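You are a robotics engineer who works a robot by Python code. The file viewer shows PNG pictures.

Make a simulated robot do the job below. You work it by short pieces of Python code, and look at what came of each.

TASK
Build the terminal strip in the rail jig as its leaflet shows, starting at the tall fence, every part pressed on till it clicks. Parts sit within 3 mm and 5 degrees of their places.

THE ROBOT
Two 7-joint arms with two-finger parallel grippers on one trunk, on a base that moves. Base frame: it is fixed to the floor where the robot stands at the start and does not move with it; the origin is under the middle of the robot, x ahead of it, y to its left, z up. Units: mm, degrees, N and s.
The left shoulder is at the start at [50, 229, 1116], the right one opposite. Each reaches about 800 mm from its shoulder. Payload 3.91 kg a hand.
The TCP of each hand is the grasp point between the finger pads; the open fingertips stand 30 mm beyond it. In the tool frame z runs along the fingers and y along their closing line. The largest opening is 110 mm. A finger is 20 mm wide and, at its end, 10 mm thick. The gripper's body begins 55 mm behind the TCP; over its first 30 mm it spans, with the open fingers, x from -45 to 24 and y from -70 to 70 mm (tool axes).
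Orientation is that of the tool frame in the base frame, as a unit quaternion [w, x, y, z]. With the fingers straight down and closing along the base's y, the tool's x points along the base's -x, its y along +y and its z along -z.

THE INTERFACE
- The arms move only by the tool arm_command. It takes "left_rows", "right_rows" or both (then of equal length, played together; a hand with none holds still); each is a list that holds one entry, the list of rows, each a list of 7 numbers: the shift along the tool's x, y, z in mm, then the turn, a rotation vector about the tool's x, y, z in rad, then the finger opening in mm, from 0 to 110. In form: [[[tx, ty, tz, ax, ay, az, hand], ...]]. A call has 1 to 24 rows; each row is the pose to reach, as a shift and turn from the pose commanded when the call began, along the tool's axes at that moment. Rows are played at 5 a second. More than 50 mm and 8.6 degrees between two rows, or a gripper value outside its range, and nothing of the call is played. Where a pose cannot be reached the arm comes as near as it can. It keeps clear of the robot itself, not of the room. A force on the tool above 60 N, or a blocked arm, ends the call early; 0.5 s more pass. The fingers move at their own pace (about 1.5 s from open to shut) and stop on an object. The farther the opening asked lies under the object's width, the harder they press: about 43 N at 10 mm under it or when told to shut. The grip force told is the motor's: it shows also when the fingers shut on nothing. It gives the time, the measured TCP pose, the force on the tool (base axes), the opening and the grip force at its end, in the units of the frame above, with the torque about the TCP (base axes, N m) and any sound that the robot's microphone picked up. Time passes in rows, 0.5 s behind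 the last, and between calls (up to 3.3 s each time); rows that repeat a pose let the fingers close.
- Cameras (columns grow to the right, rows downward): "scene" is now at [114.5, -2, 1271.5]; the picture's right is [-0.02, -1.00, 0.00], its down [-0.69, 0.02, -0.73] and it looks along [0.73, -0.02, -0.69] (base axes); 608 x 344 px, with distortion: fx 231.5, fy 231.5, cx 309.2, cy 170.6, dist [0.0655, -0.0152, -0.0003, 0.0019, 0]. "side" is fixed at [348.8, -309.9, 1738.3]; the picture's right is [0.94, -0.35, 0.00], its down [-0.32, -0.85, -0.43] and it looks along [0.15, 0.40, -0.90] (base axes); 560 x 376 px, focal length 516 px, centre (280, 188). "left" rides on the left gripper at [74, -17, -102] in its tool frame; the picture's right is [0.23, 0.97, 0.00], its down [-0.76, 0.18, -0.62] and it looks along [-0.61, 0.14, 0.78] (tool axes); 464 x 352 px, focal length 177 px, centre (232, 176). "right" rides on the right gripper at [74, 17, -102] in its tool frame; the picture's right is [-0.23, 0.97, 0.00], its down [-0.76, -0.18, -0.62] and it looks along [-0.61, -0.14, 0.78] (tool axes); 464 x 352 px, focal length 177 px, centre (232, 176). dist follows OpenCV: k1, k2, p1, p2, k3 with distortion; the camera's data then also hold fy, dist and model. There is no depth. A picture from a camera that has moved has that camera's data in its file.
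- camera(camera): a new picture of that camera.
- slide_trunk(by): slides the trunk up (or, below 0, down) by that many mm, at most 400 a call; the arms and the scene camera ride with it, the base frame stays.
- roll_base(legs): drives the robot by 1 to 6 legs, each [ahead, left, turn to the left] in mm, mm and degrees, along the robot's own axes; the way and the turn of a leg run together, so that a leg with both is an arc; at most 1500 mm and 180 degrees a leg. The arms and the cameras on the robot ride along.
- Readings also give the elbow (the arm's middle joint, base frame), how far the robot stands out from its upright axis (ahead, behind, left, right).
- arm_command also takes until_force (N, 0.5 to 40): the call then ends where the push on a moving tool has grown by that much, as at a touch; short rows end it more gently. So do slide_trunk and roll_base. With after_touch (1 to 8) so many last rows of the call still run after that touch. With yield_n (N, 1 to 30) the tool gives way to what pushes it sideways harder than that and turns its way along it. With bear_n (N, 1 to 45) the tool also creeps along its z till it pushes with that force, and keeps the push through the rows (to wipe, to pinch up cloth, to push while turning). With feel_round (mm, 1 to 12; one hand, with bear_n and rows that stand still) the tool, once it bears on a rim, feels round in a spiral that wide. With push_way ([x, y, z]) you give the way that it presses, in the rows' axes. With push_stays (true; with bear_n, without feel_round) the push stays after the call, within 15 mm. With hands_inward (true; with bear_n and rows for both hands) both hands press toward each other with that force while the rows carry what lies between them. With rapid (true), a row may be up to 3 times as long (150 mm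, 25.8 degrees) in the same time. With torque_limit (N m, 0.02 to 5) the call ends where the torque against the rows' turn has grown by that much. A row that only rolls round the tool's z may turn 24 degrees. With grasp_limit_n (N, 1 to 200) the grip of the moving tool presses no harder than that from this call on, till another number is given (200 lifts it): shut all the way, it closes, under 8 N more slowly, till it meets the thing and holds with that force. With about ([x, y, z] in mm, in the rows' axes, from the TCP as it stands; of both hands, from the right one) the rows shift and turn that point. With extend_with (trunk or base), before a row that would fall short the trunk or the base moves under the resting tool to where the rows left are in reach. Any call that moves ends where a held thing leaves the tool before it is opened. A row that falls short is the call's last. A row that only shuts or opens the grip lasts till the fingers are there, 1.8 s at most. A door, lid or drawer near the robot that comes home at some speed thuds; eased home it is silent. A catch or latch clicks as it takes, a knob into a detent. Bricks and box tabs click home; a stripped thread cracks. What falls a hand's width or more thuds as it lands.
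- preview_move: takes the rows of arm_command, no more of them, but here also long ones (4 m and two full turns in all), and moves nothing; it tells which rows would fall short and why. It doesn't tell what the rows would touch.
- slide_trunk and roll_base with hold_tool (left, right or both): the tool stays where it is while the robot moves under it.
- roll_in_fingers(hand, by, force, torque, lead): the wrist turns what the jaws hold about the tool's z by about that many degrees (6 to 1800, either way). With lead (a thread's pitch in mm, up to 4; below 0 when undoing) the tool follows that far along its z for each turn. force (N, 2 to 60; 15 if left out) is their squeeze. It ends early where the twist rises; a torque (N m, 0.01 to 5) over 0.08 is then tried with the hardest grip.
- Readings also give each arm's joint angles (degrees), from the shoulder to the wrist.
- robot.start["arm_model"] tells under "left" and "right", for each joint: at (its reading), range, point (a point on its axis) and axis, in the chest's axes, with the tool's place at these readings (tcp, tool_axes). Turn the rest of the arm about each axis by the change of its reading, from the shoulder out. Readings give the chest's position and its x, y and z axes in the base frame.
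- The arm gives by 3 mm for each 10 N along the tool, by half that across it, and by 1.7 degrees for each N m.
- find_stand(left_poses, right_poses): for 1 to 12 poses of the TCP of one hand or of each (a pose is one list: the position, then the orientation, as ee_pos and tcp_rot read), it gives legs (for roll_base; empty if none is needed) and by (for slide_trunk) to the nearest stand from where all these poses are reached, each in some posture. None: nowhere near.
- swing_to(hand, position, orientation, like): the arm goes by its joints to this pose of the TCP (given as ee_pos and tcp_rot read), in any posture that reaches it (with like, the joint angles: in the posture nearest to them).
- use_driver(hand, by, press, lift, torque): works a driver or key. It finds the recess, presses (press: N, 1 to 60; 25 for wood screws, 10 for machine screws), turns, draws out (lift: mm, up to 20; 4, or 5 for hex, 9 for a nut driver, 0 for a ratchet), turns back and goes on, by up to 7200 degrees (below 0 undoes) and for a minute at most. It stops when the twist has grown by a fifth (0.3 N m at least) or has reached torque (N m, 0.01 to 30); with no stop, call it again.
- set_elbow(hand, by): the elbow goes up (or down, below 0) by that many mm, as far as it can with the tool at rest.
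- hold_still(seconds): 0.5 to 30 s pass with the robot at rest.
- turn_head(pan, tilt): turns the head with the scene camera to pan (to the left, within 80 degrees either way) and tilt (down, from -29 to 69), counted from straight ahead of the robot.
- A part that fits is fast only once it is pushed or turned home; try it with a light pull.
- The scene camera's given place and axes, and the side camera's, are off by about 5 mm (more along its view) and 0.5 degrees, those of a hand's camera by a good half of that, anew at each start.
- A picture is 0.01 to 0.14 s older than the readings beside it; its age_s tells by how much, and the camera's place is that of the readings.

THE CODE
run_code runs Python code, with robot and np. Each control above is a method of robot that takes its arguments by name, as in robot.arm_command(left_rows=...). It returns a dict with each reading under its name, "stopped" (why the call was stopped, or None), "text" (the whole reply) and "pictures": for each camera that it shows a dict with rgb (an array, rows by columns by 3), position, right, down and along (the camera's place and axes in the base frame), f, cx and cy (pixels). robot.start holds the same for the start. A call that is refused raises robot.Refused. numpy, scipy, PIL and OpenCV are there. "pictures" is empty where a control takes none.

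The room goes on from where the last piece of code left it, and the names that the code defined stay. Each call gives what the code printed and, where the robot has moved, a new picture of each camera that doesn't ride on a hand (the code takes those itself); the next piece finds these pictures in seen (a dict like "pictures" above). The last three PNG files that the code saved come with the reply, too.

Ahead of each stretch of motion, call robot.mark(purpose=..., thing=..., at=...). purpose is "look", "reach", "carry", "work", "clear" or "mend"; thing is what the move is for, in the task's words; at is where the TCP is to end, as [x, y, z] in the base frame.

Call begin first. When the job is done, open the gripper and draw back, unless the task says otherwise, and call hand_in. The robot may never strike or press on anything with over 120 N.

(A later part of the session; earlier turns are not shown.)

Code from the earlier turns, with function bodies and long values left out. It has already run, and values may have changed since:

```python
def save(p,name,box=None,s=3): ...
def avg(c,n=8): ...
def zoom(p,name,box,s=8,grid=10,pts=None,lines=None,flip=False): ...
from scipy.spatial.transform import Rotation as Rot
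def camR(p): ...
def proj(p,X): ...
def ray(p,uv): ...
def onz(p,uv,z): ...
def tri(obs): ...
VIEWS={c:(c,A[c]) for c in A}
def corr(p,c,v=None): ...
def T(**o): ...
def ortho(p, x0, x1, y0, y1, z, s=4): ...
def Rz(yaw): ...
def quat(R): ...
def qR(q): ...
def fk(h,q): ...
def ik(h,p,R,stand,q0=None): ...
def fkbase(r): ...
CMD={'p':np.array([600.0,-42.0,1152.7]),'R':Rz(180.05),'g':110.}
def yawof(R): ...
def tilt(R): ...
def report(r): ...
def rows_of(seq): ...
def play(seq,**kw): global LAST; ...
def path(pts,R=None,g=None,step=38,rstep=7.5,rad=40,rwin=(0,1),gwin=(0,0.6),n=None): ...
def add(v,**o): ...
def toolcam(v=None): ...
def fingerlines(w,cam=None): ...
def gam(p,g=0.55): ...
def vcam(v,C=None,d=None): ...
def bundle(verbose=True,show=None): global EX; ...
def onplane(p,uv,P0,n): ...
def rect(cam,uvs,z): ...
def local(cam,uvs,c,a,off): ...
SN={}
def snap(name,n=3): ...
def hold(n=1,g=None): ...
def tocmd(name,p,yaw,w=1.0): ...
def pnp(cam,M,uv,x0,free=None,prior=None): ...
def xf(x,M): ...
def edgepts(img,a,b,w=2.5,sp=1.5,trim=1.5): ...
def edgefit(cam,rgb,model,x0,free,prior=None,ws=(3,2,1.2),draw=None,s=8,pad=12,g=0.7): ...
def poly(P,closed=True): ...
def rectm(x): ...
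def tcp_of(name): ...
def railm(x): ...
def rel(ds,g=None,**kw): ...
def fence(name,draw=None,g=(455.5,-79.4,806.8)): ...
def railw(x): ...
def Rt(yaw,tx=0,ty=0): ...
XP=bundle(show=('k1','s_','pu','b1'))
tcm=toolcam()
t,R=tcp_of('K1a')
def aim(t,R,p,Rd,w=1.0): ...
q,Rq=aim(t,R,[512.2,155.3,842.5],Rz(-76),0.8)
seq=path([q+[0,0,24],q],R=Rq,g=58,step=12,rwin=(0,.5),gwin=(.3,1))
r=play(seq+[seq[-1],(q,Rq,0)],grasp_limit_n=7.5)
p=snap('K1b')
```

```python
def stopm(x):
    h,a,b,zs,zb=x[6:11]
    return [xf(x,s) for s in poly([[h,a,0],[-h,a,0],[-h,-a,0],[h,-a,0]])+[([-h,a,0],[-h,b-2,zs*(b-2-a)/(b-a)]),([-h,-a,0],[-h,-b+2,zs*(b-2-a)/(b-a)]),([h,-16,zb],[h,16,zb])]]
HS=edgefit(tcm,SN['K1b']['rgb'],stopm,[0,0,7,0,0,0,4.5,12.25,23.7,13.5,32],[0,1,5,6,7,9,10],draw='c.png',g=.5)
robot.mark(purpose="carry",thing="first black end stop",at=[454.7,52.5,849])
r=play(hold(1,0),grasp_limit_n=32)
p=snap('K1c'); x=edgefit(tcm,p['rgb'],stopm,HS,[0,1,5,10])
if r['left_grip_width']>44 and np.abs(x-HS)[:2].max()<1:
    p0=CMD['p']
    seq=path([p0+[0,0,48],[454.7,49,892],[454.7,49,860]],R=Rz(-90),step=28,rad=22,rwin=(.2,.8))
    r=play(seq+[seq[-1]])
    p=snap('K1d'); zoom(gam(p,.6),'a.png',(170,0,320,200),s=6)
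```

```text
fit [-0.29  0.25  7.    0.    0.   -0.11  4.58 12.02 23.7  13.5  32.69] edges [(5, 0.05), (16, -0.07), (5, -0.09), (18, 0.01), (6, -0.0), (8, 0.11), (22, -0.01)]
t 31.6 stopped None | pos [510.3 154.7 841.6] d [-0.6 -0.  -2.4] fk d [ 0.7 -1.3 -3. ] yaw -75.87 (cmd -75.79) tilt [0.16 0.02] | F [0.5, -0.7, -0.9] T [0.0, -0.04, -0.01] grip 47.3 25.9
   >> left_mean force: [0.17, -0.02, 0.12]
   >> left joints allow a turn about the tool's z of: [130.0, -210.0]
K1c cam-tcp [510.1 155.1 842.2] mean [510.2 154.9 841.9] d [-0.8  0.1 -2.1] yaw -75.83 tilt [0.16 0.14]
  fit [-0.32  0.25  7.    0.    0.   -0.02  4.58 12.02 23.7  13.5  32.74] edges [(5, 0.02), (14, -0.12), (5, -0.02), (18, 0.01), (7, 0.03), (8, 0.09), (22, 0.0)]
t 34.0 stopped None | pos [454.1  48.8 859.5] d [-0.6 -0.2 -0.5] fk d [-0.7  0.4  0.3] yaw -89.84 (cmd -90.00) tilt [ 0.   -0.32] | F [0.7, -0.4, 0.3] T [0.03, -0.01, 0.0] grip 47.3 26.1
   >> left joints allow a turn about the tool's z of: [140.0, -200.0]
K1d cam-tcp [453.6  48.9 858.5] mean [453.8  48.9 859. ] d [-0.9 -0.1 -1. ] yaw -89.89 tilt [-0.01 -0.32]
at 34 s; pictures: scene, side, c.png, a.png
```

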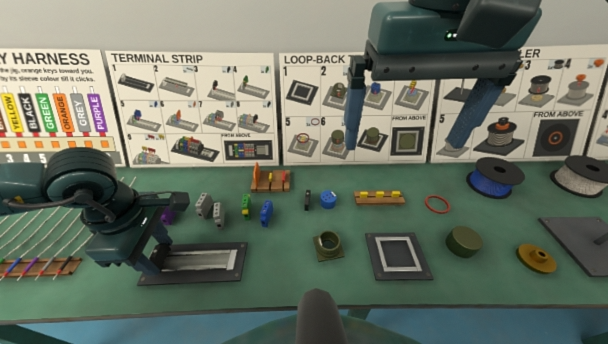

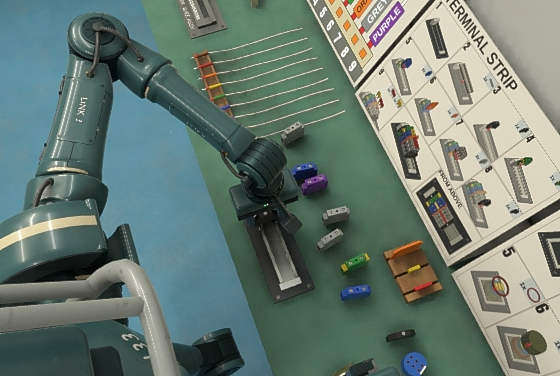

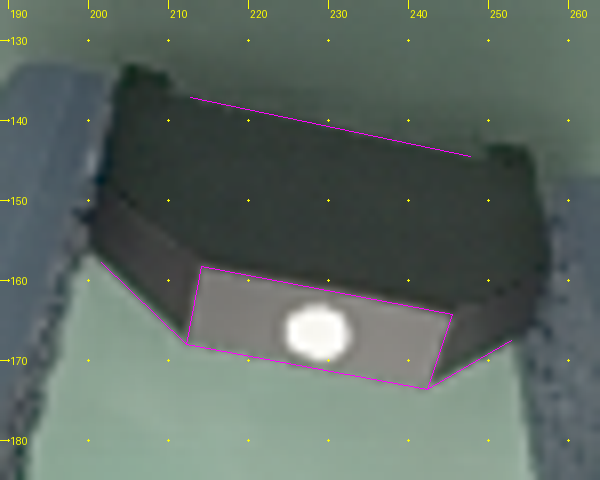

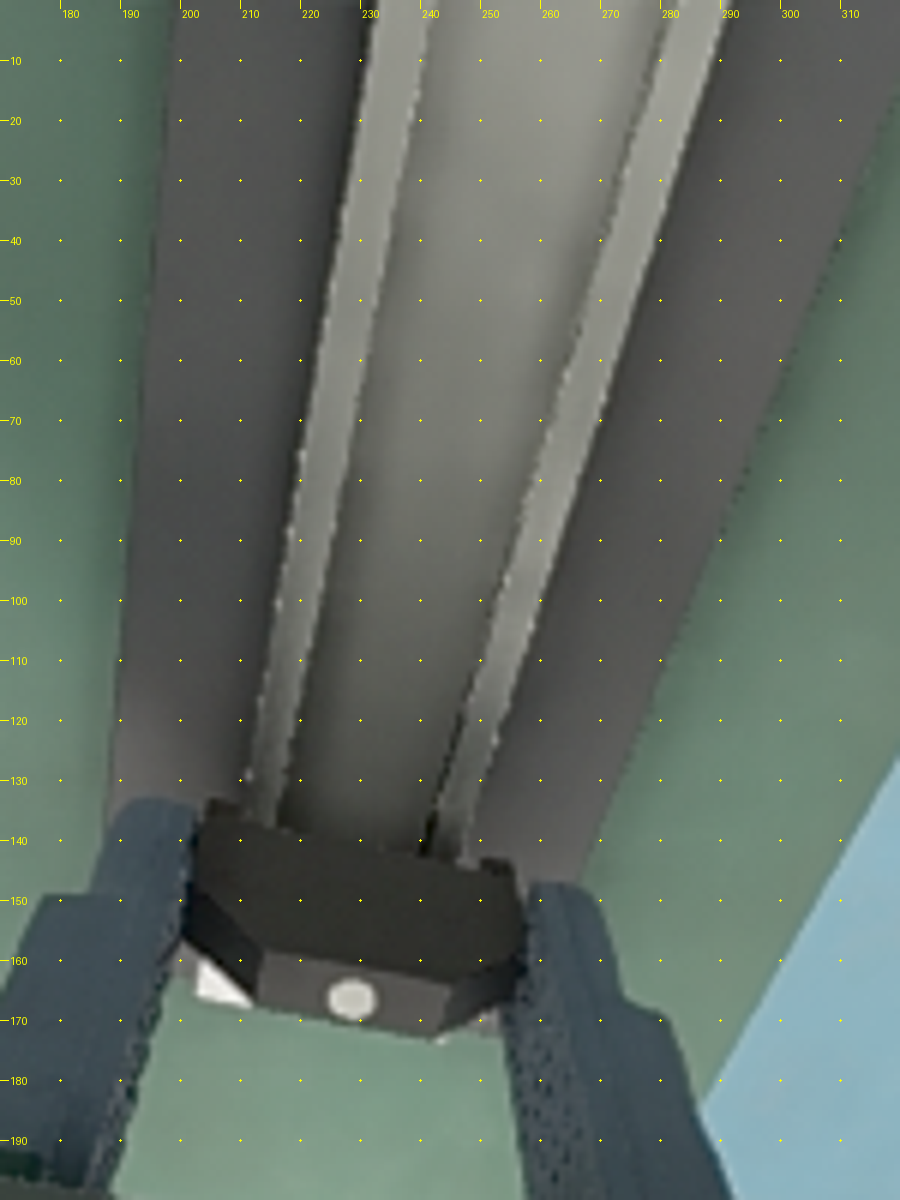

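```python
def railfit(name,y1,draw=None,x0=454.7):
    cam=vcam(name); ty=SN[name]['tcp'][1]
    def m(x):
        return [xf(x,s) for s in ([[17.5,max(-68,ty-100)-ty,0],[17.5,y1-ty,0]],[[-17.5,max(-68,ty-100)-ty,0],[-17.5,y1-ty,0]])]
    return edgefit(cam,SN[name]['rgb'],m,[x0,ty,810.5,0,0,0],[0,2,5],draw=draw,ws=(3,2,1.2))
def inworld(name,h,pt=(0,0,0)):
    t,R=tcp_of(name); return t+R@xf(h,pt)
xr=railfit('K1d',30,'a.png')
h=edgefit(tcm,SN['K1d']['rgb'],stopm,HS,[0,1,10],ws=(1.2,))
print(inworld('K1d',HS,(0,0,32.7)),inworld('K1d',HS,(-4.6,0,32.7)),tcp_of('K1d')[0])
for uv in [(204,133),(209,134),(210.5,136.5),(250,143),(249.5,145),(255,143.3)]: print(uv,onplane(tcm,uv,[HS[0]+4.6,0,0],[1,0,0]).round(1))
```

```text
fit [454.8   48.86 810.96   0.     0.     0.05] edges [(78, 0.0), (84, -0.0)]
  fit [-0.23  0.31  7.    0.    0.   -0.11  4.58 12.02 23.7  13.5  32.8 ] edges [(5, 0.09), (16, -0.01), (4, -0.19), (18, 0.06), (7, -0.01), (8, 0.2), (13, -0.08)]
[453.57555571  48.92315151 819.30087486] [453.55747341  53.52304452 819.2752363 ] [453.83187085  48.85921846 859.00178893]
(204, 133) [  4.3 -24.1  44.1]
(209, 134) [  4.3 -19.6  44.2]
(210.5, 136.5) [  4.3 -17.9  40. ]
(250, 143) [ 4.3 18.6 43.7]
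(249.5, 145) [ 4.3 17.8 39.6]
(255, 143.3) [ 4.3 23.6 45.3]
at 34 s; pictures: a.png
```

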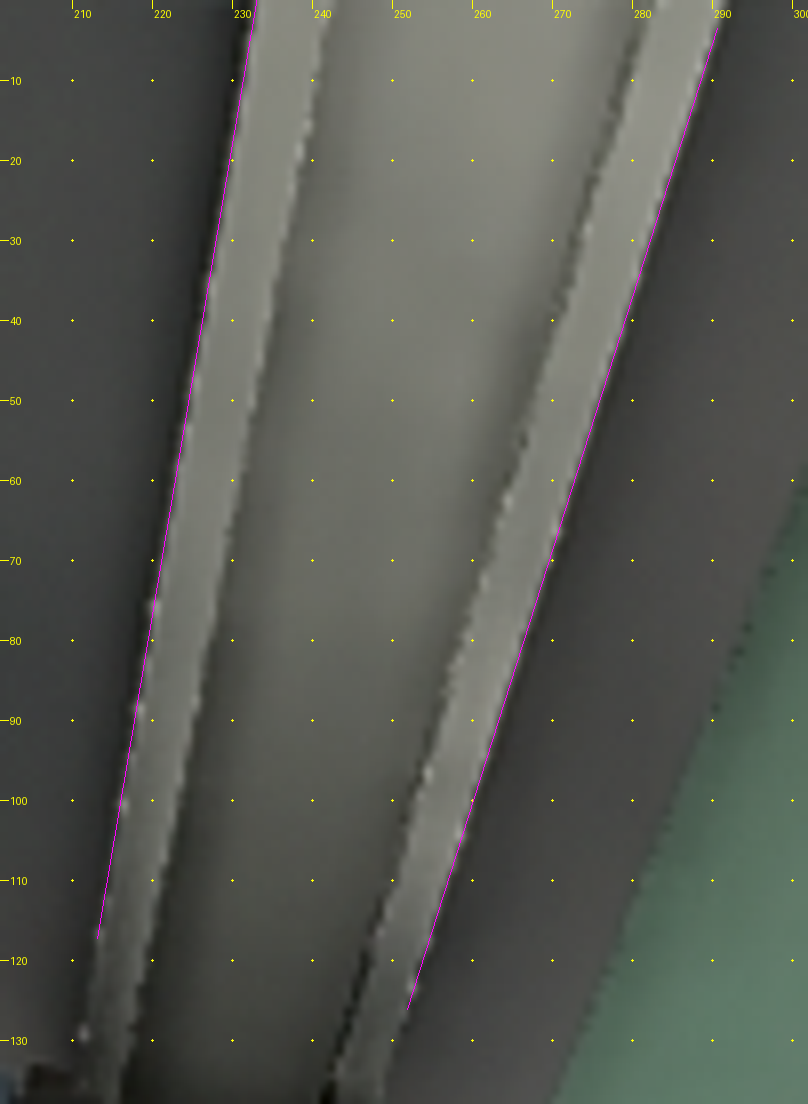

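```python
r=rel([[.5,1.6,-.5],[1.0,3.2,-1.2],[1.1,3.9,-2.2],[1.1,4.0,-4],[1.1,4.0,-6],[1.1,4.0,-7.5],[1.1,4.0,-7.5],[1.1,4.0,-7.5]])
p=snap('K1e'); xr=railfit('K1e',32); print(inworld('K1e',HS,(0,0,32.7)))
zoom(gam(p,.5),'a.png',(180,100,290,195),s=10)
```

```text
t 35.7 stopped None | pos [455.8  51.7 852.6] d [ 0.  -1.3  0.1] fk d [-0.2 -0.4  1. ] yaw -89.84 (cmd -90.00) tilt [ 0.   -0.49] | F [-0.5, -2.8, 0.4] T [-0.06, -0.04, -0.01] grip 47.3 25.9
   >> left_mean force: [0.02, -2.74, 1.17]
   >> left joints allow a turn about the tool's z of: [130.0, -200.0]
K1e cam-tcp [455.   54.3 852.3] mean [455.4  53.  852.4] d [-0.4  0.  -0.1] yaw -89.89 tilt [-0.03 -0.42]
  fit [454.92  53.02 810.87   0.     0.     0.15] edges [(79, -0.0), (86, 0.0)]
[455.13353312  53.01230115 812.72780573]
at 36 s; pictures: scene, side, a.png
```

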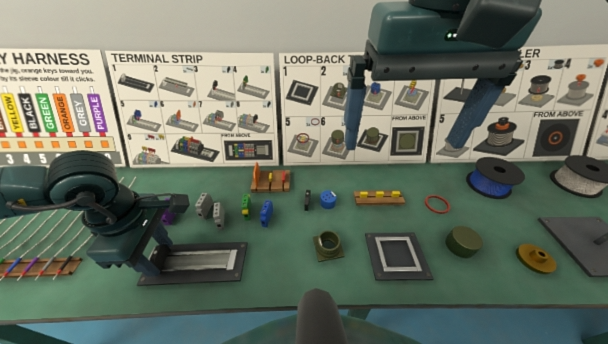

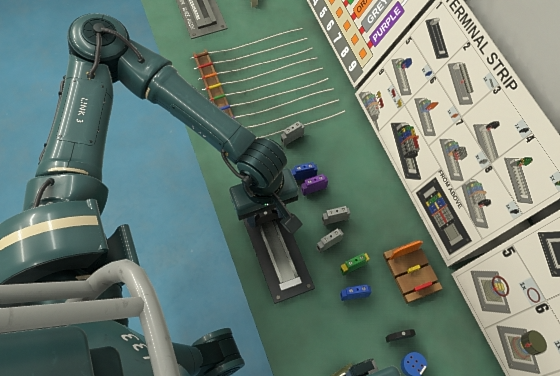

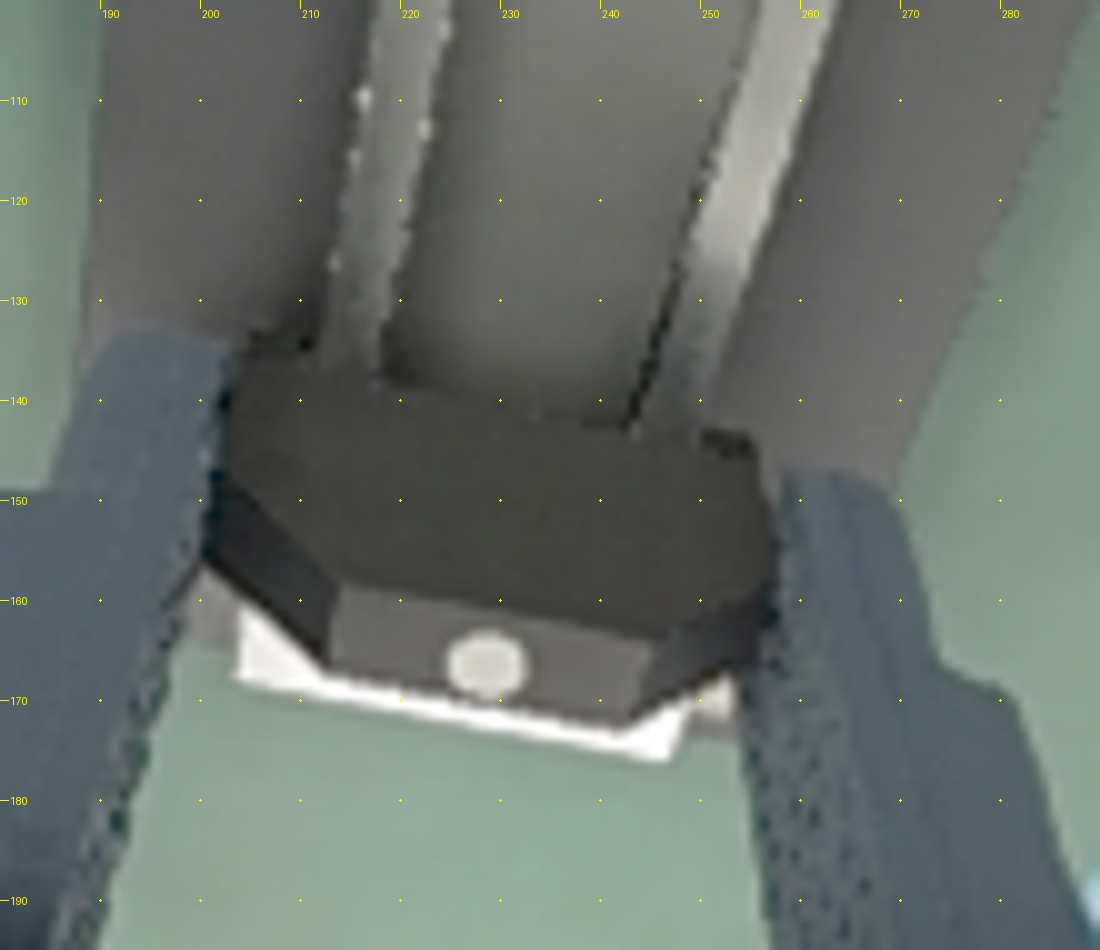

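```python
robot.mark(purpose="work",thing="first black end stop",at=[455,52.8,850])
r=rel([[-.1,0,-1.5],[-.1,0,-3],[-.2,0,-5],[-.3,0,-7],[-.4,0,-9],[-.4,0,-10],[-.4,0,-10],[-.4,0,-10]])
p=snap('K1f'); xr=railfit('K1f',32); print(inworld('K1f',HS,(0,0,32.7)))
h=edgefit(tcm,p['rgb'],stopm,HS,[0,1,10],ws=(2,1.2))
zoom(gam(p,.5),'a.png',(180,100,290,195),s=10)
```

```text
t 37.4 stopped None | pos [454.5  52.  850.5] d [-0.9 -1.   8. ] fk d [-1.1 -1.7  9.1] yaw -90.00 (cmd -90.00) tilt [ 0.32 -0.32] | F [-2.4, 0.5, 22.1] T [0.06, 0.13, -0.04] grip 47.3 26.6
   >> left_mean force: [-2.78, 0.54, 21.98]
   >> left joints allow a turn about the tool's z of: [140.0, -200.0]
   >> heard: snap
K1f cam-tcp [454.6  52.  850.7] mean [454.5  52.  850.6] d [-0.9 -1.   8.1] yaw -90.02 tilt [ 0.2  -0.28]
  fit [454.52  51.99 811.11   0.     0.    -0.04] edges [(80, -0.0), (88, -0.01)]
[454.42645988  52.08196187 810.88349222]
  fit [-0.17  0.24  7.    0.    0.   -0.11  4.58 12.02 23.7  13.5  32.78] edges [(4, 0.05), (19, 0.11), (4, -0.05), (18, 0.19), (7, -0.2), (8, 0.2), (15, -0.01)]
at 37 s; pictures: scene, side, a.png
```

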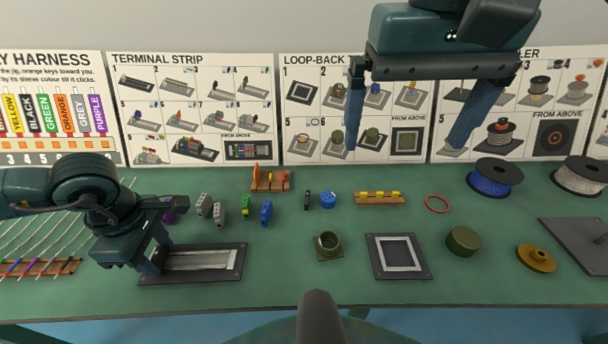

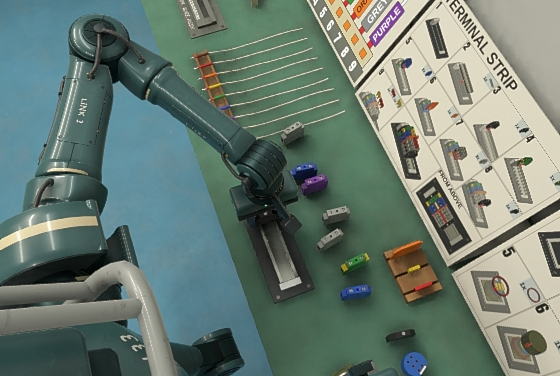

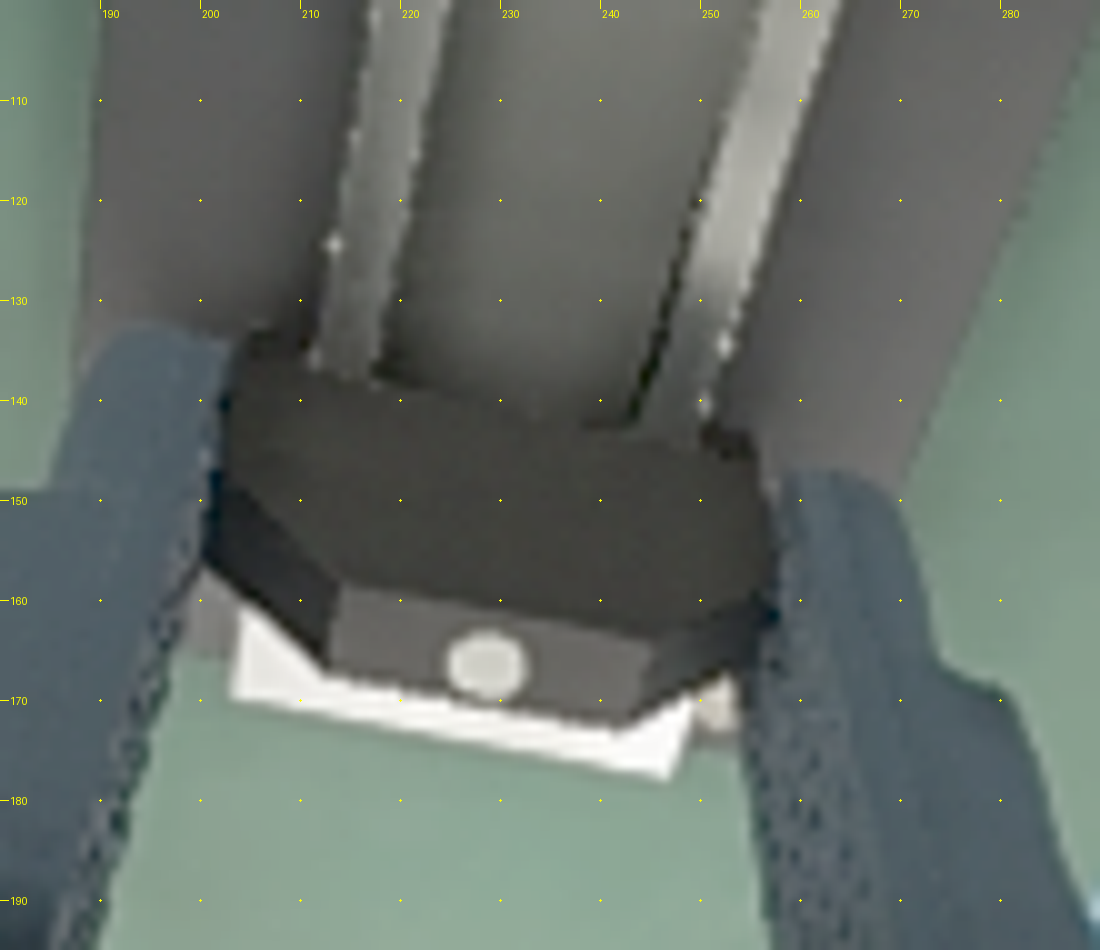

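```python
r=rel([[.2,-.1,4],[.3,-.3,8],[.3,-.4,9.8],[.3,-.4,9.8],[.3,-.4,9.8]])
p=snap('K1g'); xr=railfit('K1g',32); print(inworld('K1g',HS,(0,0,32.7)))
zoom(gam(p,.5),'a.png',(180,100,290,195),s=10)
```

```text
t 38.5 stopped None | pos [453.9  53.  850.4] d [-1.8  0.4 -1.9] fk d [-0.3 -0.5 -0.8] yaw -90.00 (cmd -90.00) tilt [-0.32 -0.65] | F [-0.9, -3.8, -2.8] T [-0.08, 0.03, -0.05] grip 47.3 25.8
   >> left_mean force: [-0.71, -2.91, -1.78]
   >> left joints allow a turn about the tool's z of: [130.0, -200.0]
K1g cam-tcp [455.4  52.4 851.1] mean [454.6  52.7 850.7] d [-1.1  0.1 -1.6] yaw -89.99 tilt [-0.28 -0.59]
  fit [454.37  52.72 811.85   0.     0.    -0.08] edges [(79, -0.0), (87, 0.0)]
[454.19285251  52.60160257 811.04597631]
at 39 s; pictures: scene, side, a.png
```

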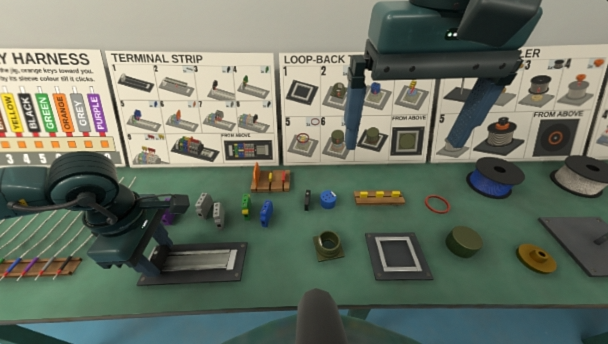

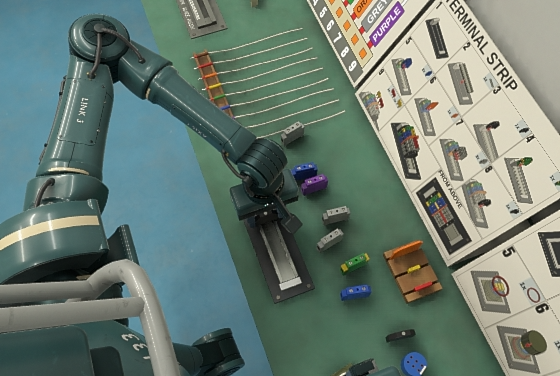

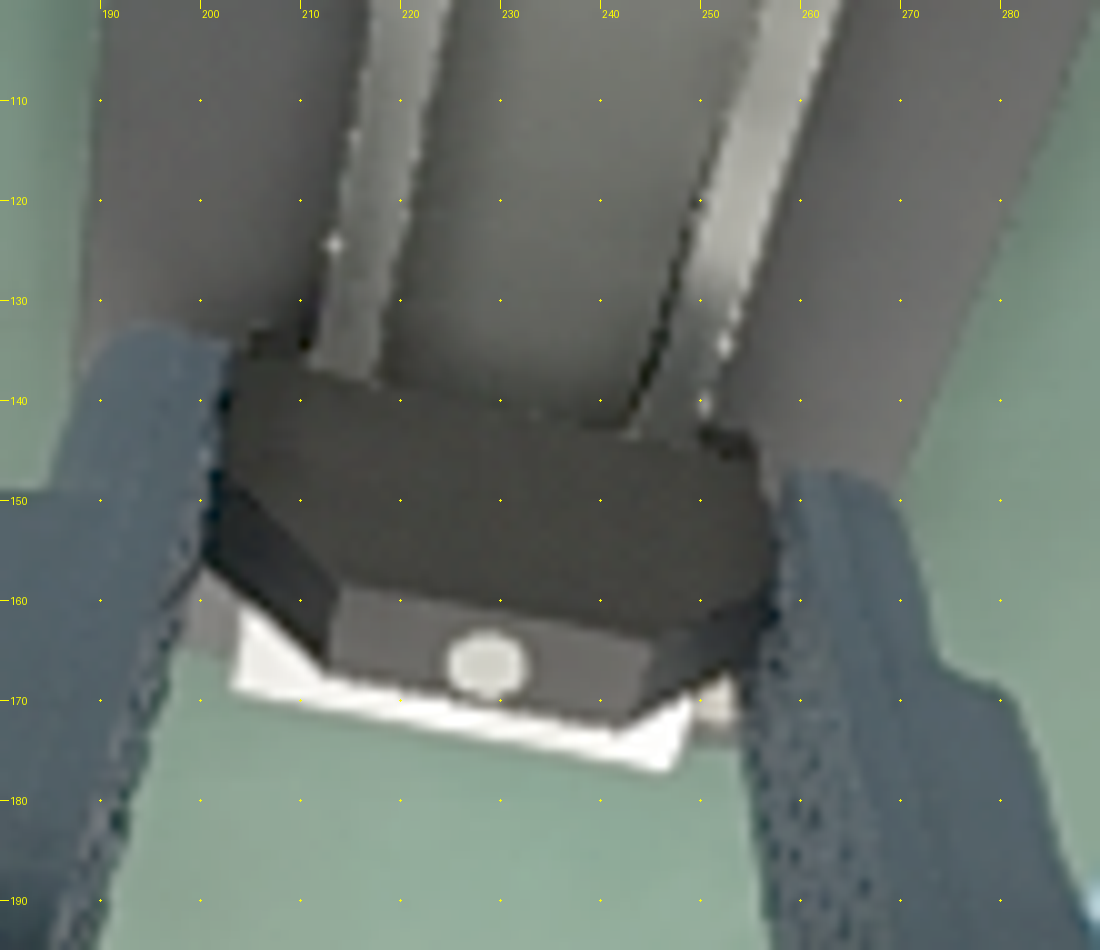

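```python
for nm in ('K1e','K1f','K1g'):
    print(nm)
    m=lambda x:[xf(x,s) for s in ([[100,17.5,0],[20,17.5,0]],[[100,-17.5,0],[20,-17.5,0]])]
    edgefit(tcm,SN[nm]['rgb'],m,[0,0,39.7,0,0,0],[1,2,4,5])
    m=lambda x:[xf(x,s) for s in ([[100,38,0],[20,38,0]],[[100,-38,0],[20,-38,0]])]
    edgefit(tcm,SN[nm]['rgb'],m,[0,0,47.2,0,0,0],[1,2,4,5])
    m=lambda x:[xf(x,s) for s in ([[0,-18,0],[0,18,0]],)]
    edgefit(tcm,SN[nm]['rgb'],m,[-17,0,20,0,0,0],[2])
```

```text
K1e
  fit [ 0.    0.39 40.92  0.   -0.97  0.01] edges [(87, 0.0), (79, -0.0)]
  fit [ 0.   -0.17 40.59  0.   -3.27  0.35] edges [(83, 0.06), (74, 0.02)]
  fit [-17.     0.    23.96   0.     0.     0.  ] edges [(22, -0.01)]
K1f
  fit [ 0.    0.18 39.61  0.   -0.11 -0.  ] edges [(88, -0.0), (79, 0.0)]
  fit [ 0.   -0.04 38.39  0.   -3.03  0.24] edges [(85, 0.08), (73, -0.02)]
  fit [-17.     0.    23.82   0.     0.     0.  ] edges [(23, -0.02)]
K1g
  fit [ 0.    0.16 39.6   0.   -0.05  0.01] edges [(88, 0.0), (79, -0.0)]
  fit [ 0.   -0.02 39.54  0.   -3.07  0.16] edges [(82, 0.04), (74, 0.02)]
  fit [-17.     0.    23.73   0.     0.     0.  ] edges [(22, 0.03)]
at 39 s; pictures: none, as the robot has not moved
```

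```python
BL={}
for k,a0 in dict(gr=6,b2=-11,b1=-7,g1=17,g2=-5,g3=14).items():
    xs=[edgefit(vcam(v),VIEWS[v][1]['rgb'],lambda x:[rectm(x)[i] for i in (0,2)],[*XP[k][:2],844.3,0,0,a0,37.5,12],[1,5],ws=(1.5,1.2)) for v in ('side','L0')]
    BL[k]=(XP[k][:2].copy(),np.mean([x[5] for x in xs])); print(k,BL[k])
def grip_at(c,a,off=5.5,z=866): # TCP for a block at c with its length along angle a
    R=Rz(a-90); return np.r_[c[:2],z]+R[:,0]*off,R
robot.mark(purpose="clear",thing="first black end stop",at=[455,52,890])
p0=CMD['p'].copy(); R0=CMD['R']
r=play([(p0+[-.2,-.1,-2.4],R0,0),(p0+[-.2,-.1,-2.4],R0,60)])
q,Rq=grip_at(*BL['gr'],z=890)
robot.mark(purpose="reach",thing="green terminal block",at=[float(q[0]),float(q[1]),866])
seq=path([[455.3,52,898],q+[0,0,10],q],R=Rq,g=54,step=34,rad=30,rwin=(.25,.9),gwin=(.4,.8))
r=play(seq+[seq[-1]])
p=snap('GRa'); save(gam(p,.8),'a.png',s=3); zoom(gam(p,.7),'b.png',(180,100,300,190),s=10)
```

```text
fit [576.76 -90.85 844.3    0.     0.     5.46  37.5   12.  ] edges [(12, -0.06), (12, 0.03)]
  fit [576.76 -89.53 844.3    0.     0.    10.87  37.5   12.  ] edges [(8, 0.56), (13, 0.4)]
gr (array([576.76444912, -90.51896506]), np.float64(8.16643311699167))
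  fit [ 557.25 -140.39  844.3     0.      0.    -12.69   37.5    12.  ] edges [(13, 0.06), (12, 0.09)]
  fit [ 557.25 -140.68  844.3     0.      0.    -10.98   37.5    12.  ] edges [(13, 0.07), (14, 0.01)]
b2 (array([ 557.25044184, -140.33746842]), np.float64(-11.83631316521755))
  fit [560.8  118.32 844.3    0.     0.    -7.68  37.5   12.  ] edges [(11, 0.13), (11, 0.16)]
  fit [560.8  119.21 844.3    0.     0.    -7.65  37.5   12.  ] edges [(6, -0.11), (13, 0.14)]
b1 (array([560.80104777, 118.53550963]), np.float64(-7.663622239515797))
  fit [571.4  209.95 844.3    0.     0.    14.21  37.5   12.  ] edges [(10, 0.1), (10, 0.1)]
  fit [571.4  210.73 844.3    0.     0.    13.79  37.5   12.  ] edges [(11, 0.11), (11, 0.1)]
g1 (array([571.39870227, 210.37452121]), np.float64(13.997383195304922))
  fit [582.91   9.25 844.3    0.     0.    -6.21  37.5   12.  ] edges [(12, 0.1), (12, 0.0)]
  fit [582.91   9.79 844.3    0.     0.    -6.19  37.5   12.  ] edges [(12, 0.11), (12, 0.1)]
g2 (array([582.90714606,   9.41998845]), np.float64(-6.20120483150859))
  fit [552.57 -33.03 844.3    0.     0.    12.45  37.5   12.  ] edges [(12, 0.1), (12, 0.11)]
  fit [552.57 -33.1  844.3    0.     0.    12.58  37.5   12.  ] edges [(14, 0.29), (14, 0.29)]
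g3 (array([552.56923111, -32.87635535]), np.float64(12.51728818737443))
t 39.3 stopped None | pos [454.8  52.3 850.6] d [-0.7 -0.2  0.7] fk d [-0.1  0.7  0.3] yaw -89.92 (cmd -90.00) tilt [-0.08 -0.08] | F [-0.3, 0.6, 0.6] T [-0.02, -0.03, -0.01] grip 59.9 0.0
   >> left joints allow a turn about the tool's z of: [140.0, -200.0]
t 41.7 stopped None | pos [578.  -96.5 889.2] d [ 0.5 -0.5 -0.8] fk d [ 0.2 -1.2 -0.7] yaw -82.05 (cmd -81.83) tilt [0.08 0.09] | F [-0.5, 0.0, 0.1] T [0.02, -0.02, -0.01] grip 53.9 0.0
   >> left joints allow a turn about the tool's z of: [150.0, -190.0]
GRa cam-tcp [577.7 -97.  889.5] mean [577.9 -96.7 889.3] d [ 0.3 -0.8 -0.7] yaw -82.01 tilt [0.01 0.11]
at 42 s; pictures: scene, side, a.png, b.png
```

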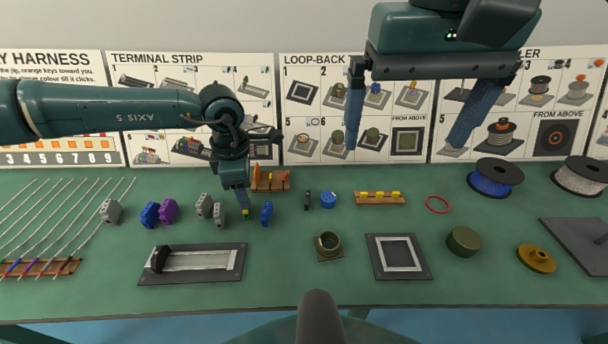

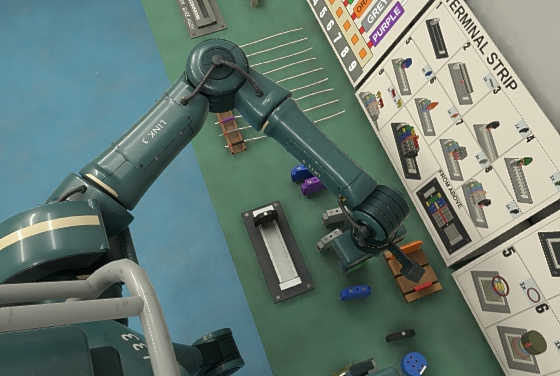

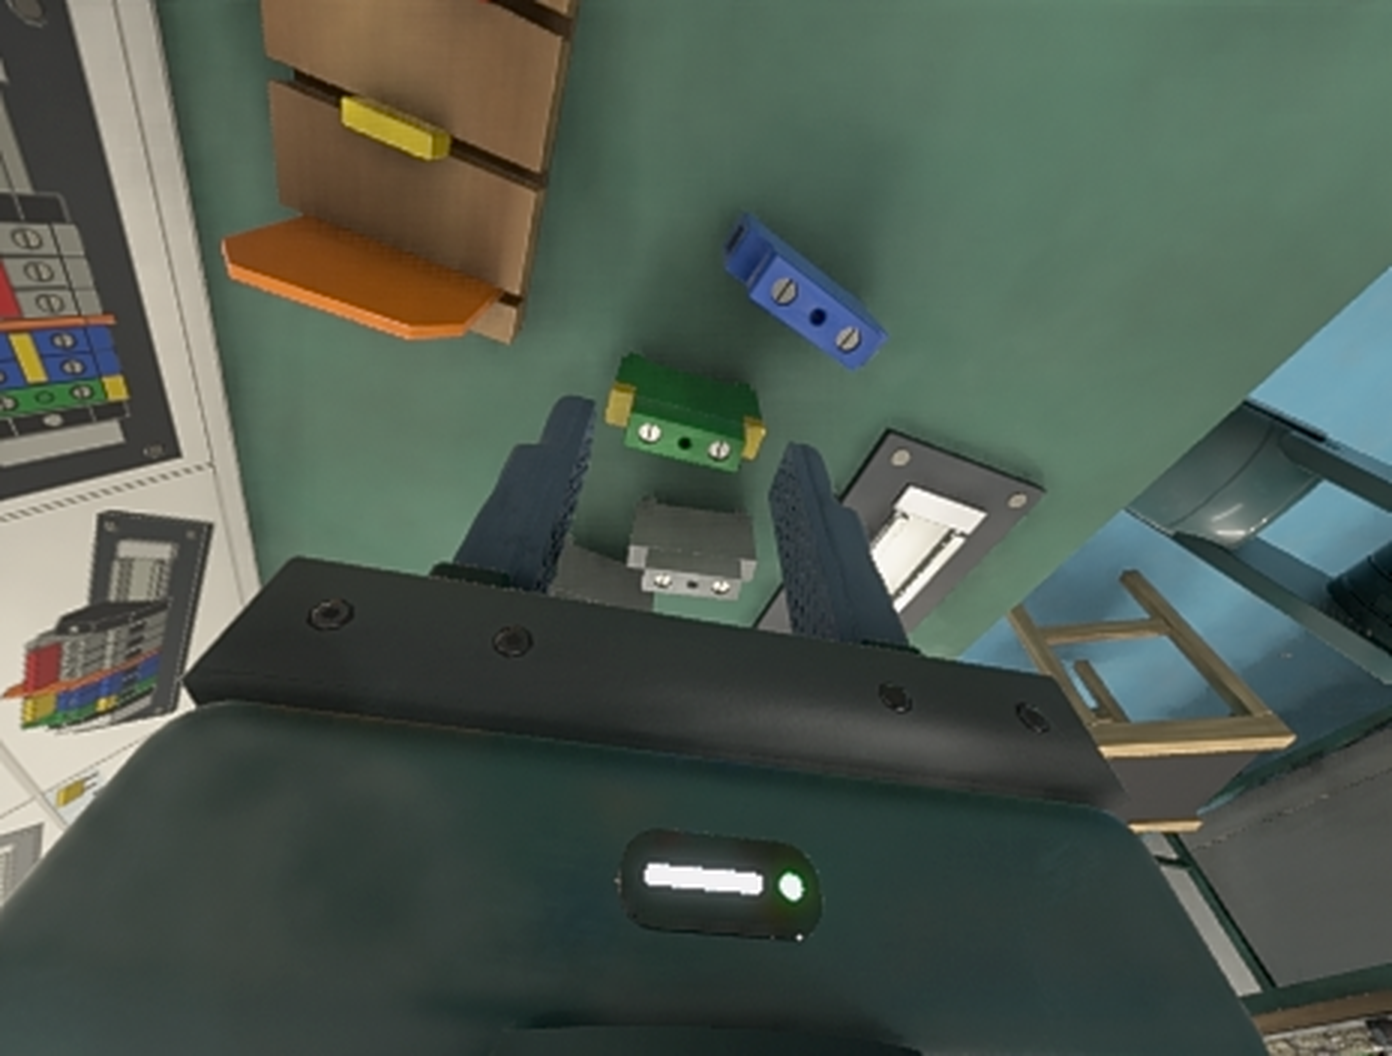

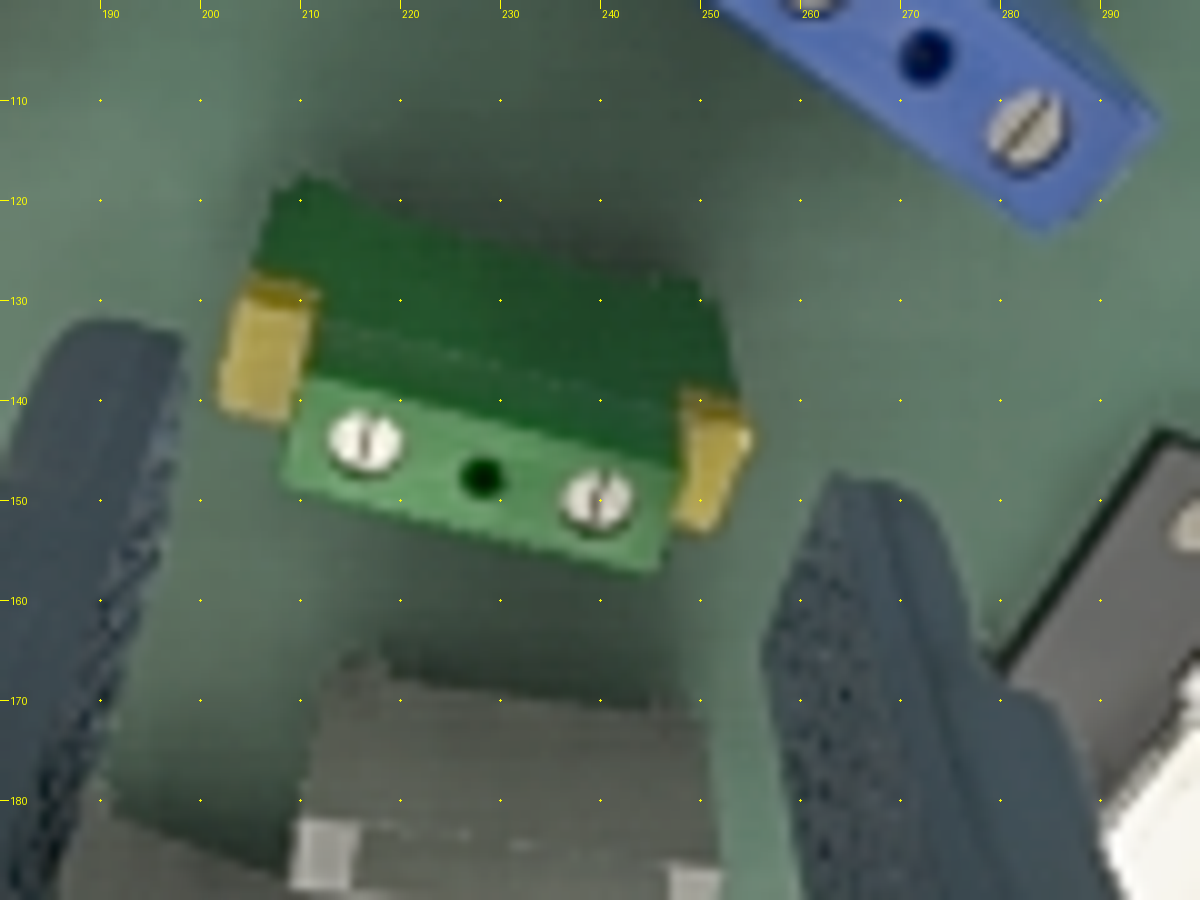

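```python
def blockfit(name,k,draw='a.png'):
    c,a=BL[k]
    return edgefit(vcam(name),SN[name]['rgb'],rectm,[*c,844.3,0,0,a,37.6,12],[0,1,5],draw=draw,ws=(2.5,1.5,1.2))
def heldm(x): # block in tool frame, origin at the top centre
    h,a,zb=x[6:9]
    return [xf(x,s) for s in poly([[h,a,0],[-h,a,0],[-h,-a,0],[h,-a,0]])+[([h,-16,zb],[h,16,zb])]]
def grab(name,x,z=866.3,off=5.5):
    t,R=tcp_of(name); pd,Rd=grip_at(x[:2],x[5],off,z)
    q,Rq=aim(t,R,pd,Rd,1.0)
    seq=path([q+[0,0,14],q],R=Rq,g=47,step=9,rwin=(0,.5),gwin=(.2,1))
    return play(seq+[seq[-1],(q,Rq,0)],grasp_limit_n=7.5)
BL['gr']=(BL['gr'][0],4.5)
x=blockfit('GRa','gr')
assert np.linalg.norm(x[:2]-BL['gr'][0])<2.5
r=grab('GRa',x)
p=snap('GRb')
HB=edgefit(tcm,p['rgb'],heldm,[-5.5,0.25,p['tcp'][2]-844.3,0,0,0,6,18.8,42],[0,5,8],draw='b.png',pad=25,ws=(3,1.5,1.2))
```

```text
fit [576.74 -90.8  844.3    0.     0.     5.09  37.6   12.  ] edges [(24, -0.1), (6, -0.05), (25, -0.05), (6, -0.1)]
t 44.2 stopped None | pos [576.4 -95.5 866.1] d [-0.5  0.  -0.9] fk d [ 0.  -0.3 -1.2] yaw -84.89 (cmd -84.73) tilt [-0.06 -0.41] | F [0.2, -0.7, 0.0] T [0.04, -0.01, -0.01] grip 37.7 8.7
   >> left_mean force: [0.21, 0.0, -0.15]
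   >> left joints allow a turn about the tool's z of: [150.0, -190.0]
GRb cam-tcp [576.4 -95.6 865.6] mean [576.4 -95.6 865.9] d [-0.5 -0.1 -1.1] yaw -84.87 tilt [-0.09 -0.36]
  fit [-4.78  0.25 21.57  0.    0.   -0.13  6.   18.8  41.27] edges [(6, 0.25), (27, 0.11), (7, 0.4), (29, 0.08), (20, 0.01)]
at 44 s; pictures: scene, side, a.png, b.png
```

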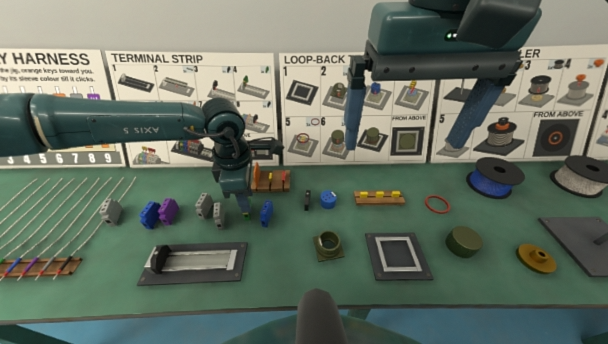

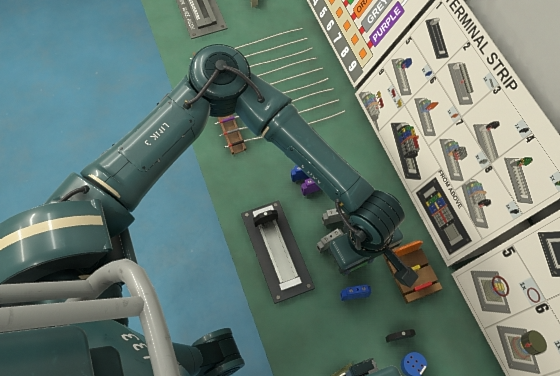

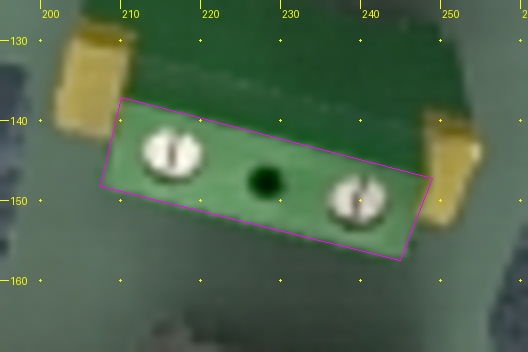

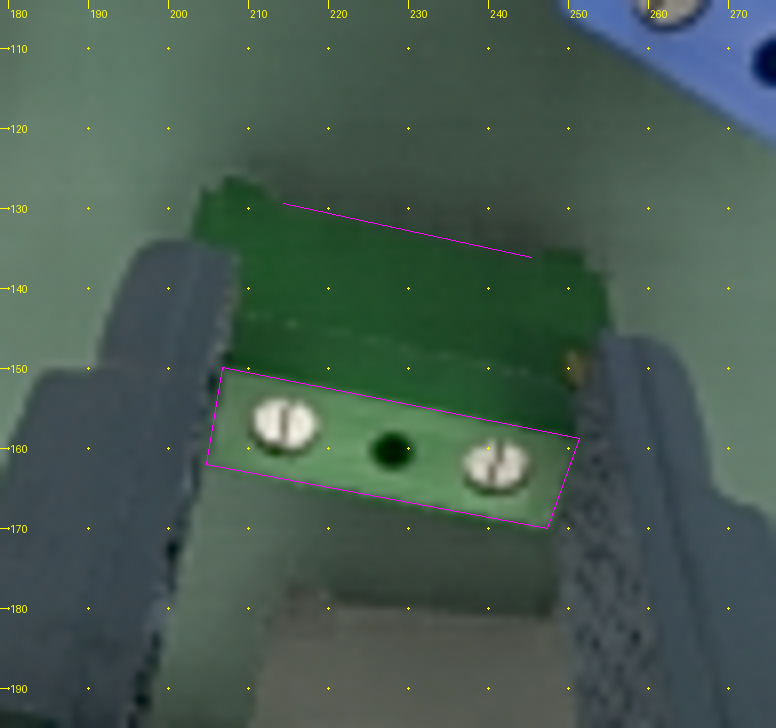

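```python
def carry_block(thing,yface,H,name,zc=925,via=None):
    ty=yface-6+H[0]   # TCP y with the block against the face
    robot.mark(purpose="carry",thing=thing,at=[454.8,float(ty),float(810.8+41.6+H[2])])
    p0=CMD['p']; hov=np.array([455.3,ty-3.2,820+41.6+H[2]])
    seq=hold(1)+path([np.r_[p0[:2],zc]]+(via or [])+[np.r_[hov[:2]+[0,-2],zc],hov],R=Rz(-90),step=32,rad=25,rwin=(.25,.8))
    r=play(seq+[seq[-1]],grasp_limit_n=32)
    return align(name,H,yface)
def align(name,H,yface,draw='a.png'):
    p=snap(name); xr=railfit(name,p['tcp'][1]-18)
    h=edgefit(tcm,p['rgb'],heldm,H,[0,5,8],ws=(1.5,1.2))
    u=inworld(name,H,(0,0,41.6)); b=inworld(name,H,(-6,0,25))
    d=np.array([xr[0]-u[0],yface-b[1],xr[2]-u[2]]); print('  to go',d.round(2),'yaw err %.2f'%(yawof(p['R'])+90-xr[5]))
    zoom(gam(p,.7),draw,(180,95,290,200),s=9)
    return d
d=carry_block("green terminal block",48.1,HB,'GRc')
```

```text
t 47.3 stopped None | pos [455.4  32.8 881.9] d [ 0.1 -1.3 -1.3] fk d [ 0.  -0.7 -1.4] yaw -90.08 (cmd -90.00) tilt [ 0.16 -0.  ] | F [0.1, 0.1, -0.5] T [-0.02, 0.01, -0.02] grip 37.5 24.6
   >> left joints allow a turn about the tool's z of: [140.0, -200.0]
GRc cam-tcp [455.3  33.1 881.3] mean [455.4  32.9 881.6] d [ 0.1 -1.2 -1.6] yaw -90.06 tilt [0.16 0.05]
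  fit [454.76  32.94 811.38   0.     0.     0.01] edges [(72, -0.0), (75, -0.0)]
  fit [-4.95  0.25 21.57  0.    0.   -0.08  6.   18.8  41.59] edges [(6, 0.19), (26, -0.05), (7, 0.31), (26, -0.01), (20, -0.02)]
  to go [-0.54  4.35 -7.04] yaw err -0.08
at 47 s; pictures: scene, side, a.png
```

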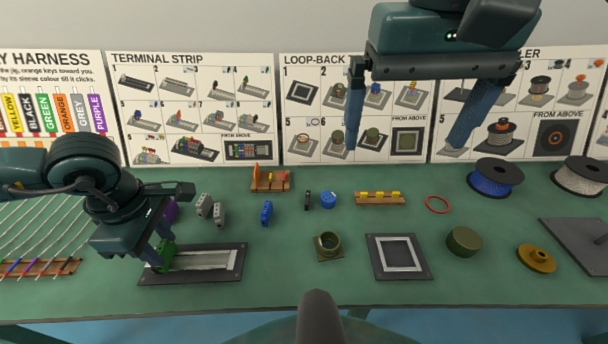

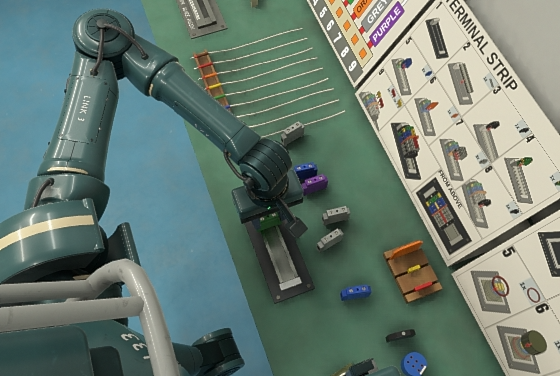

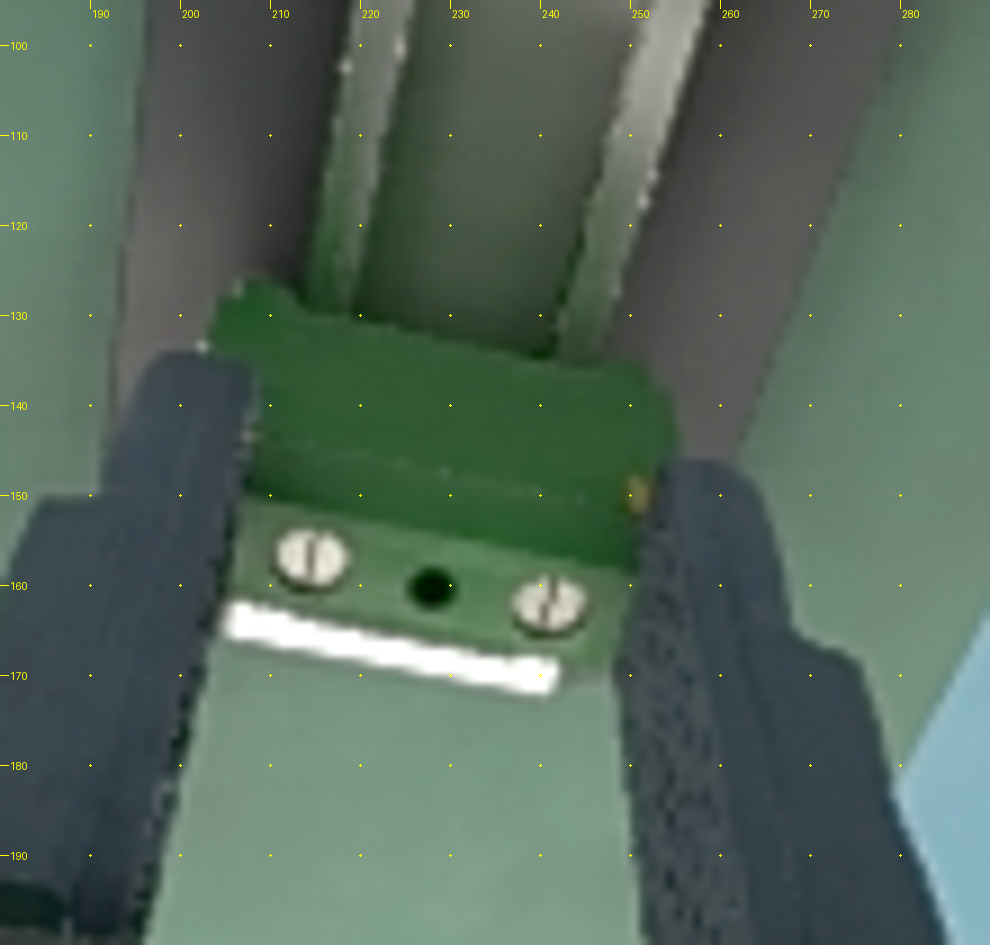

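```python
def approach(d,extra=0.0,left=1.3):
    x,y,z=d[0],d[1]+extra,d[2]+left
    return rel([[x*.5,y*.4,-.2],[x*.9,y*.8,-.6],[x,y,-1.4],[x,y,-1.4+(z+1.4)*.4],[x,y,-1.4+(z+1.4)*.75],[x,y,z],[x,y,z],[x,y,z]])
r=approach(d,-0.2)
d=align('GRd',HB,48.1)
```

```text
t 48.9 stopped None | pos [454.6  37.3 878.1] d [-0.2 -1.   0.7] fk d [ 0.3 -1.3  0.8] yaw -90.16 (cmd -90.00) tilt [ 0.08 -0.57] | F [-1.3, -5.2, 1.2] T [-0.24, 0.04, 0.01] grip 37.5 24.4
   >> left_mean force: [-0.1, -5.05, 1.43]
   >> left joints allow a turn about the tool's z of: [140.0, -200.0]
GRd cam-tcp [455.8  38.1 877. ] mean [455.2  37.7 877.5] d [ 0.4 -0.6  0.1] yaw -90.15 tilt [ 0.2  -0.49]
  fit [455.06  37.7  811.07   0.     0.    -0.01] edges [(74, 0.0), (76, 0.0)]
  fit [-4.9   0.25 21.57  0.    0.   -0.44  6.   18.8  41.57] edges [(6, 0.1), (27, 0.0), (7, 0.3), (28, 0.07), (19, 0.01)]
  to go [-0.09  0.02 -3.26] yaw err -0.15
at 49 s; pictures: scene, side, a.png
```

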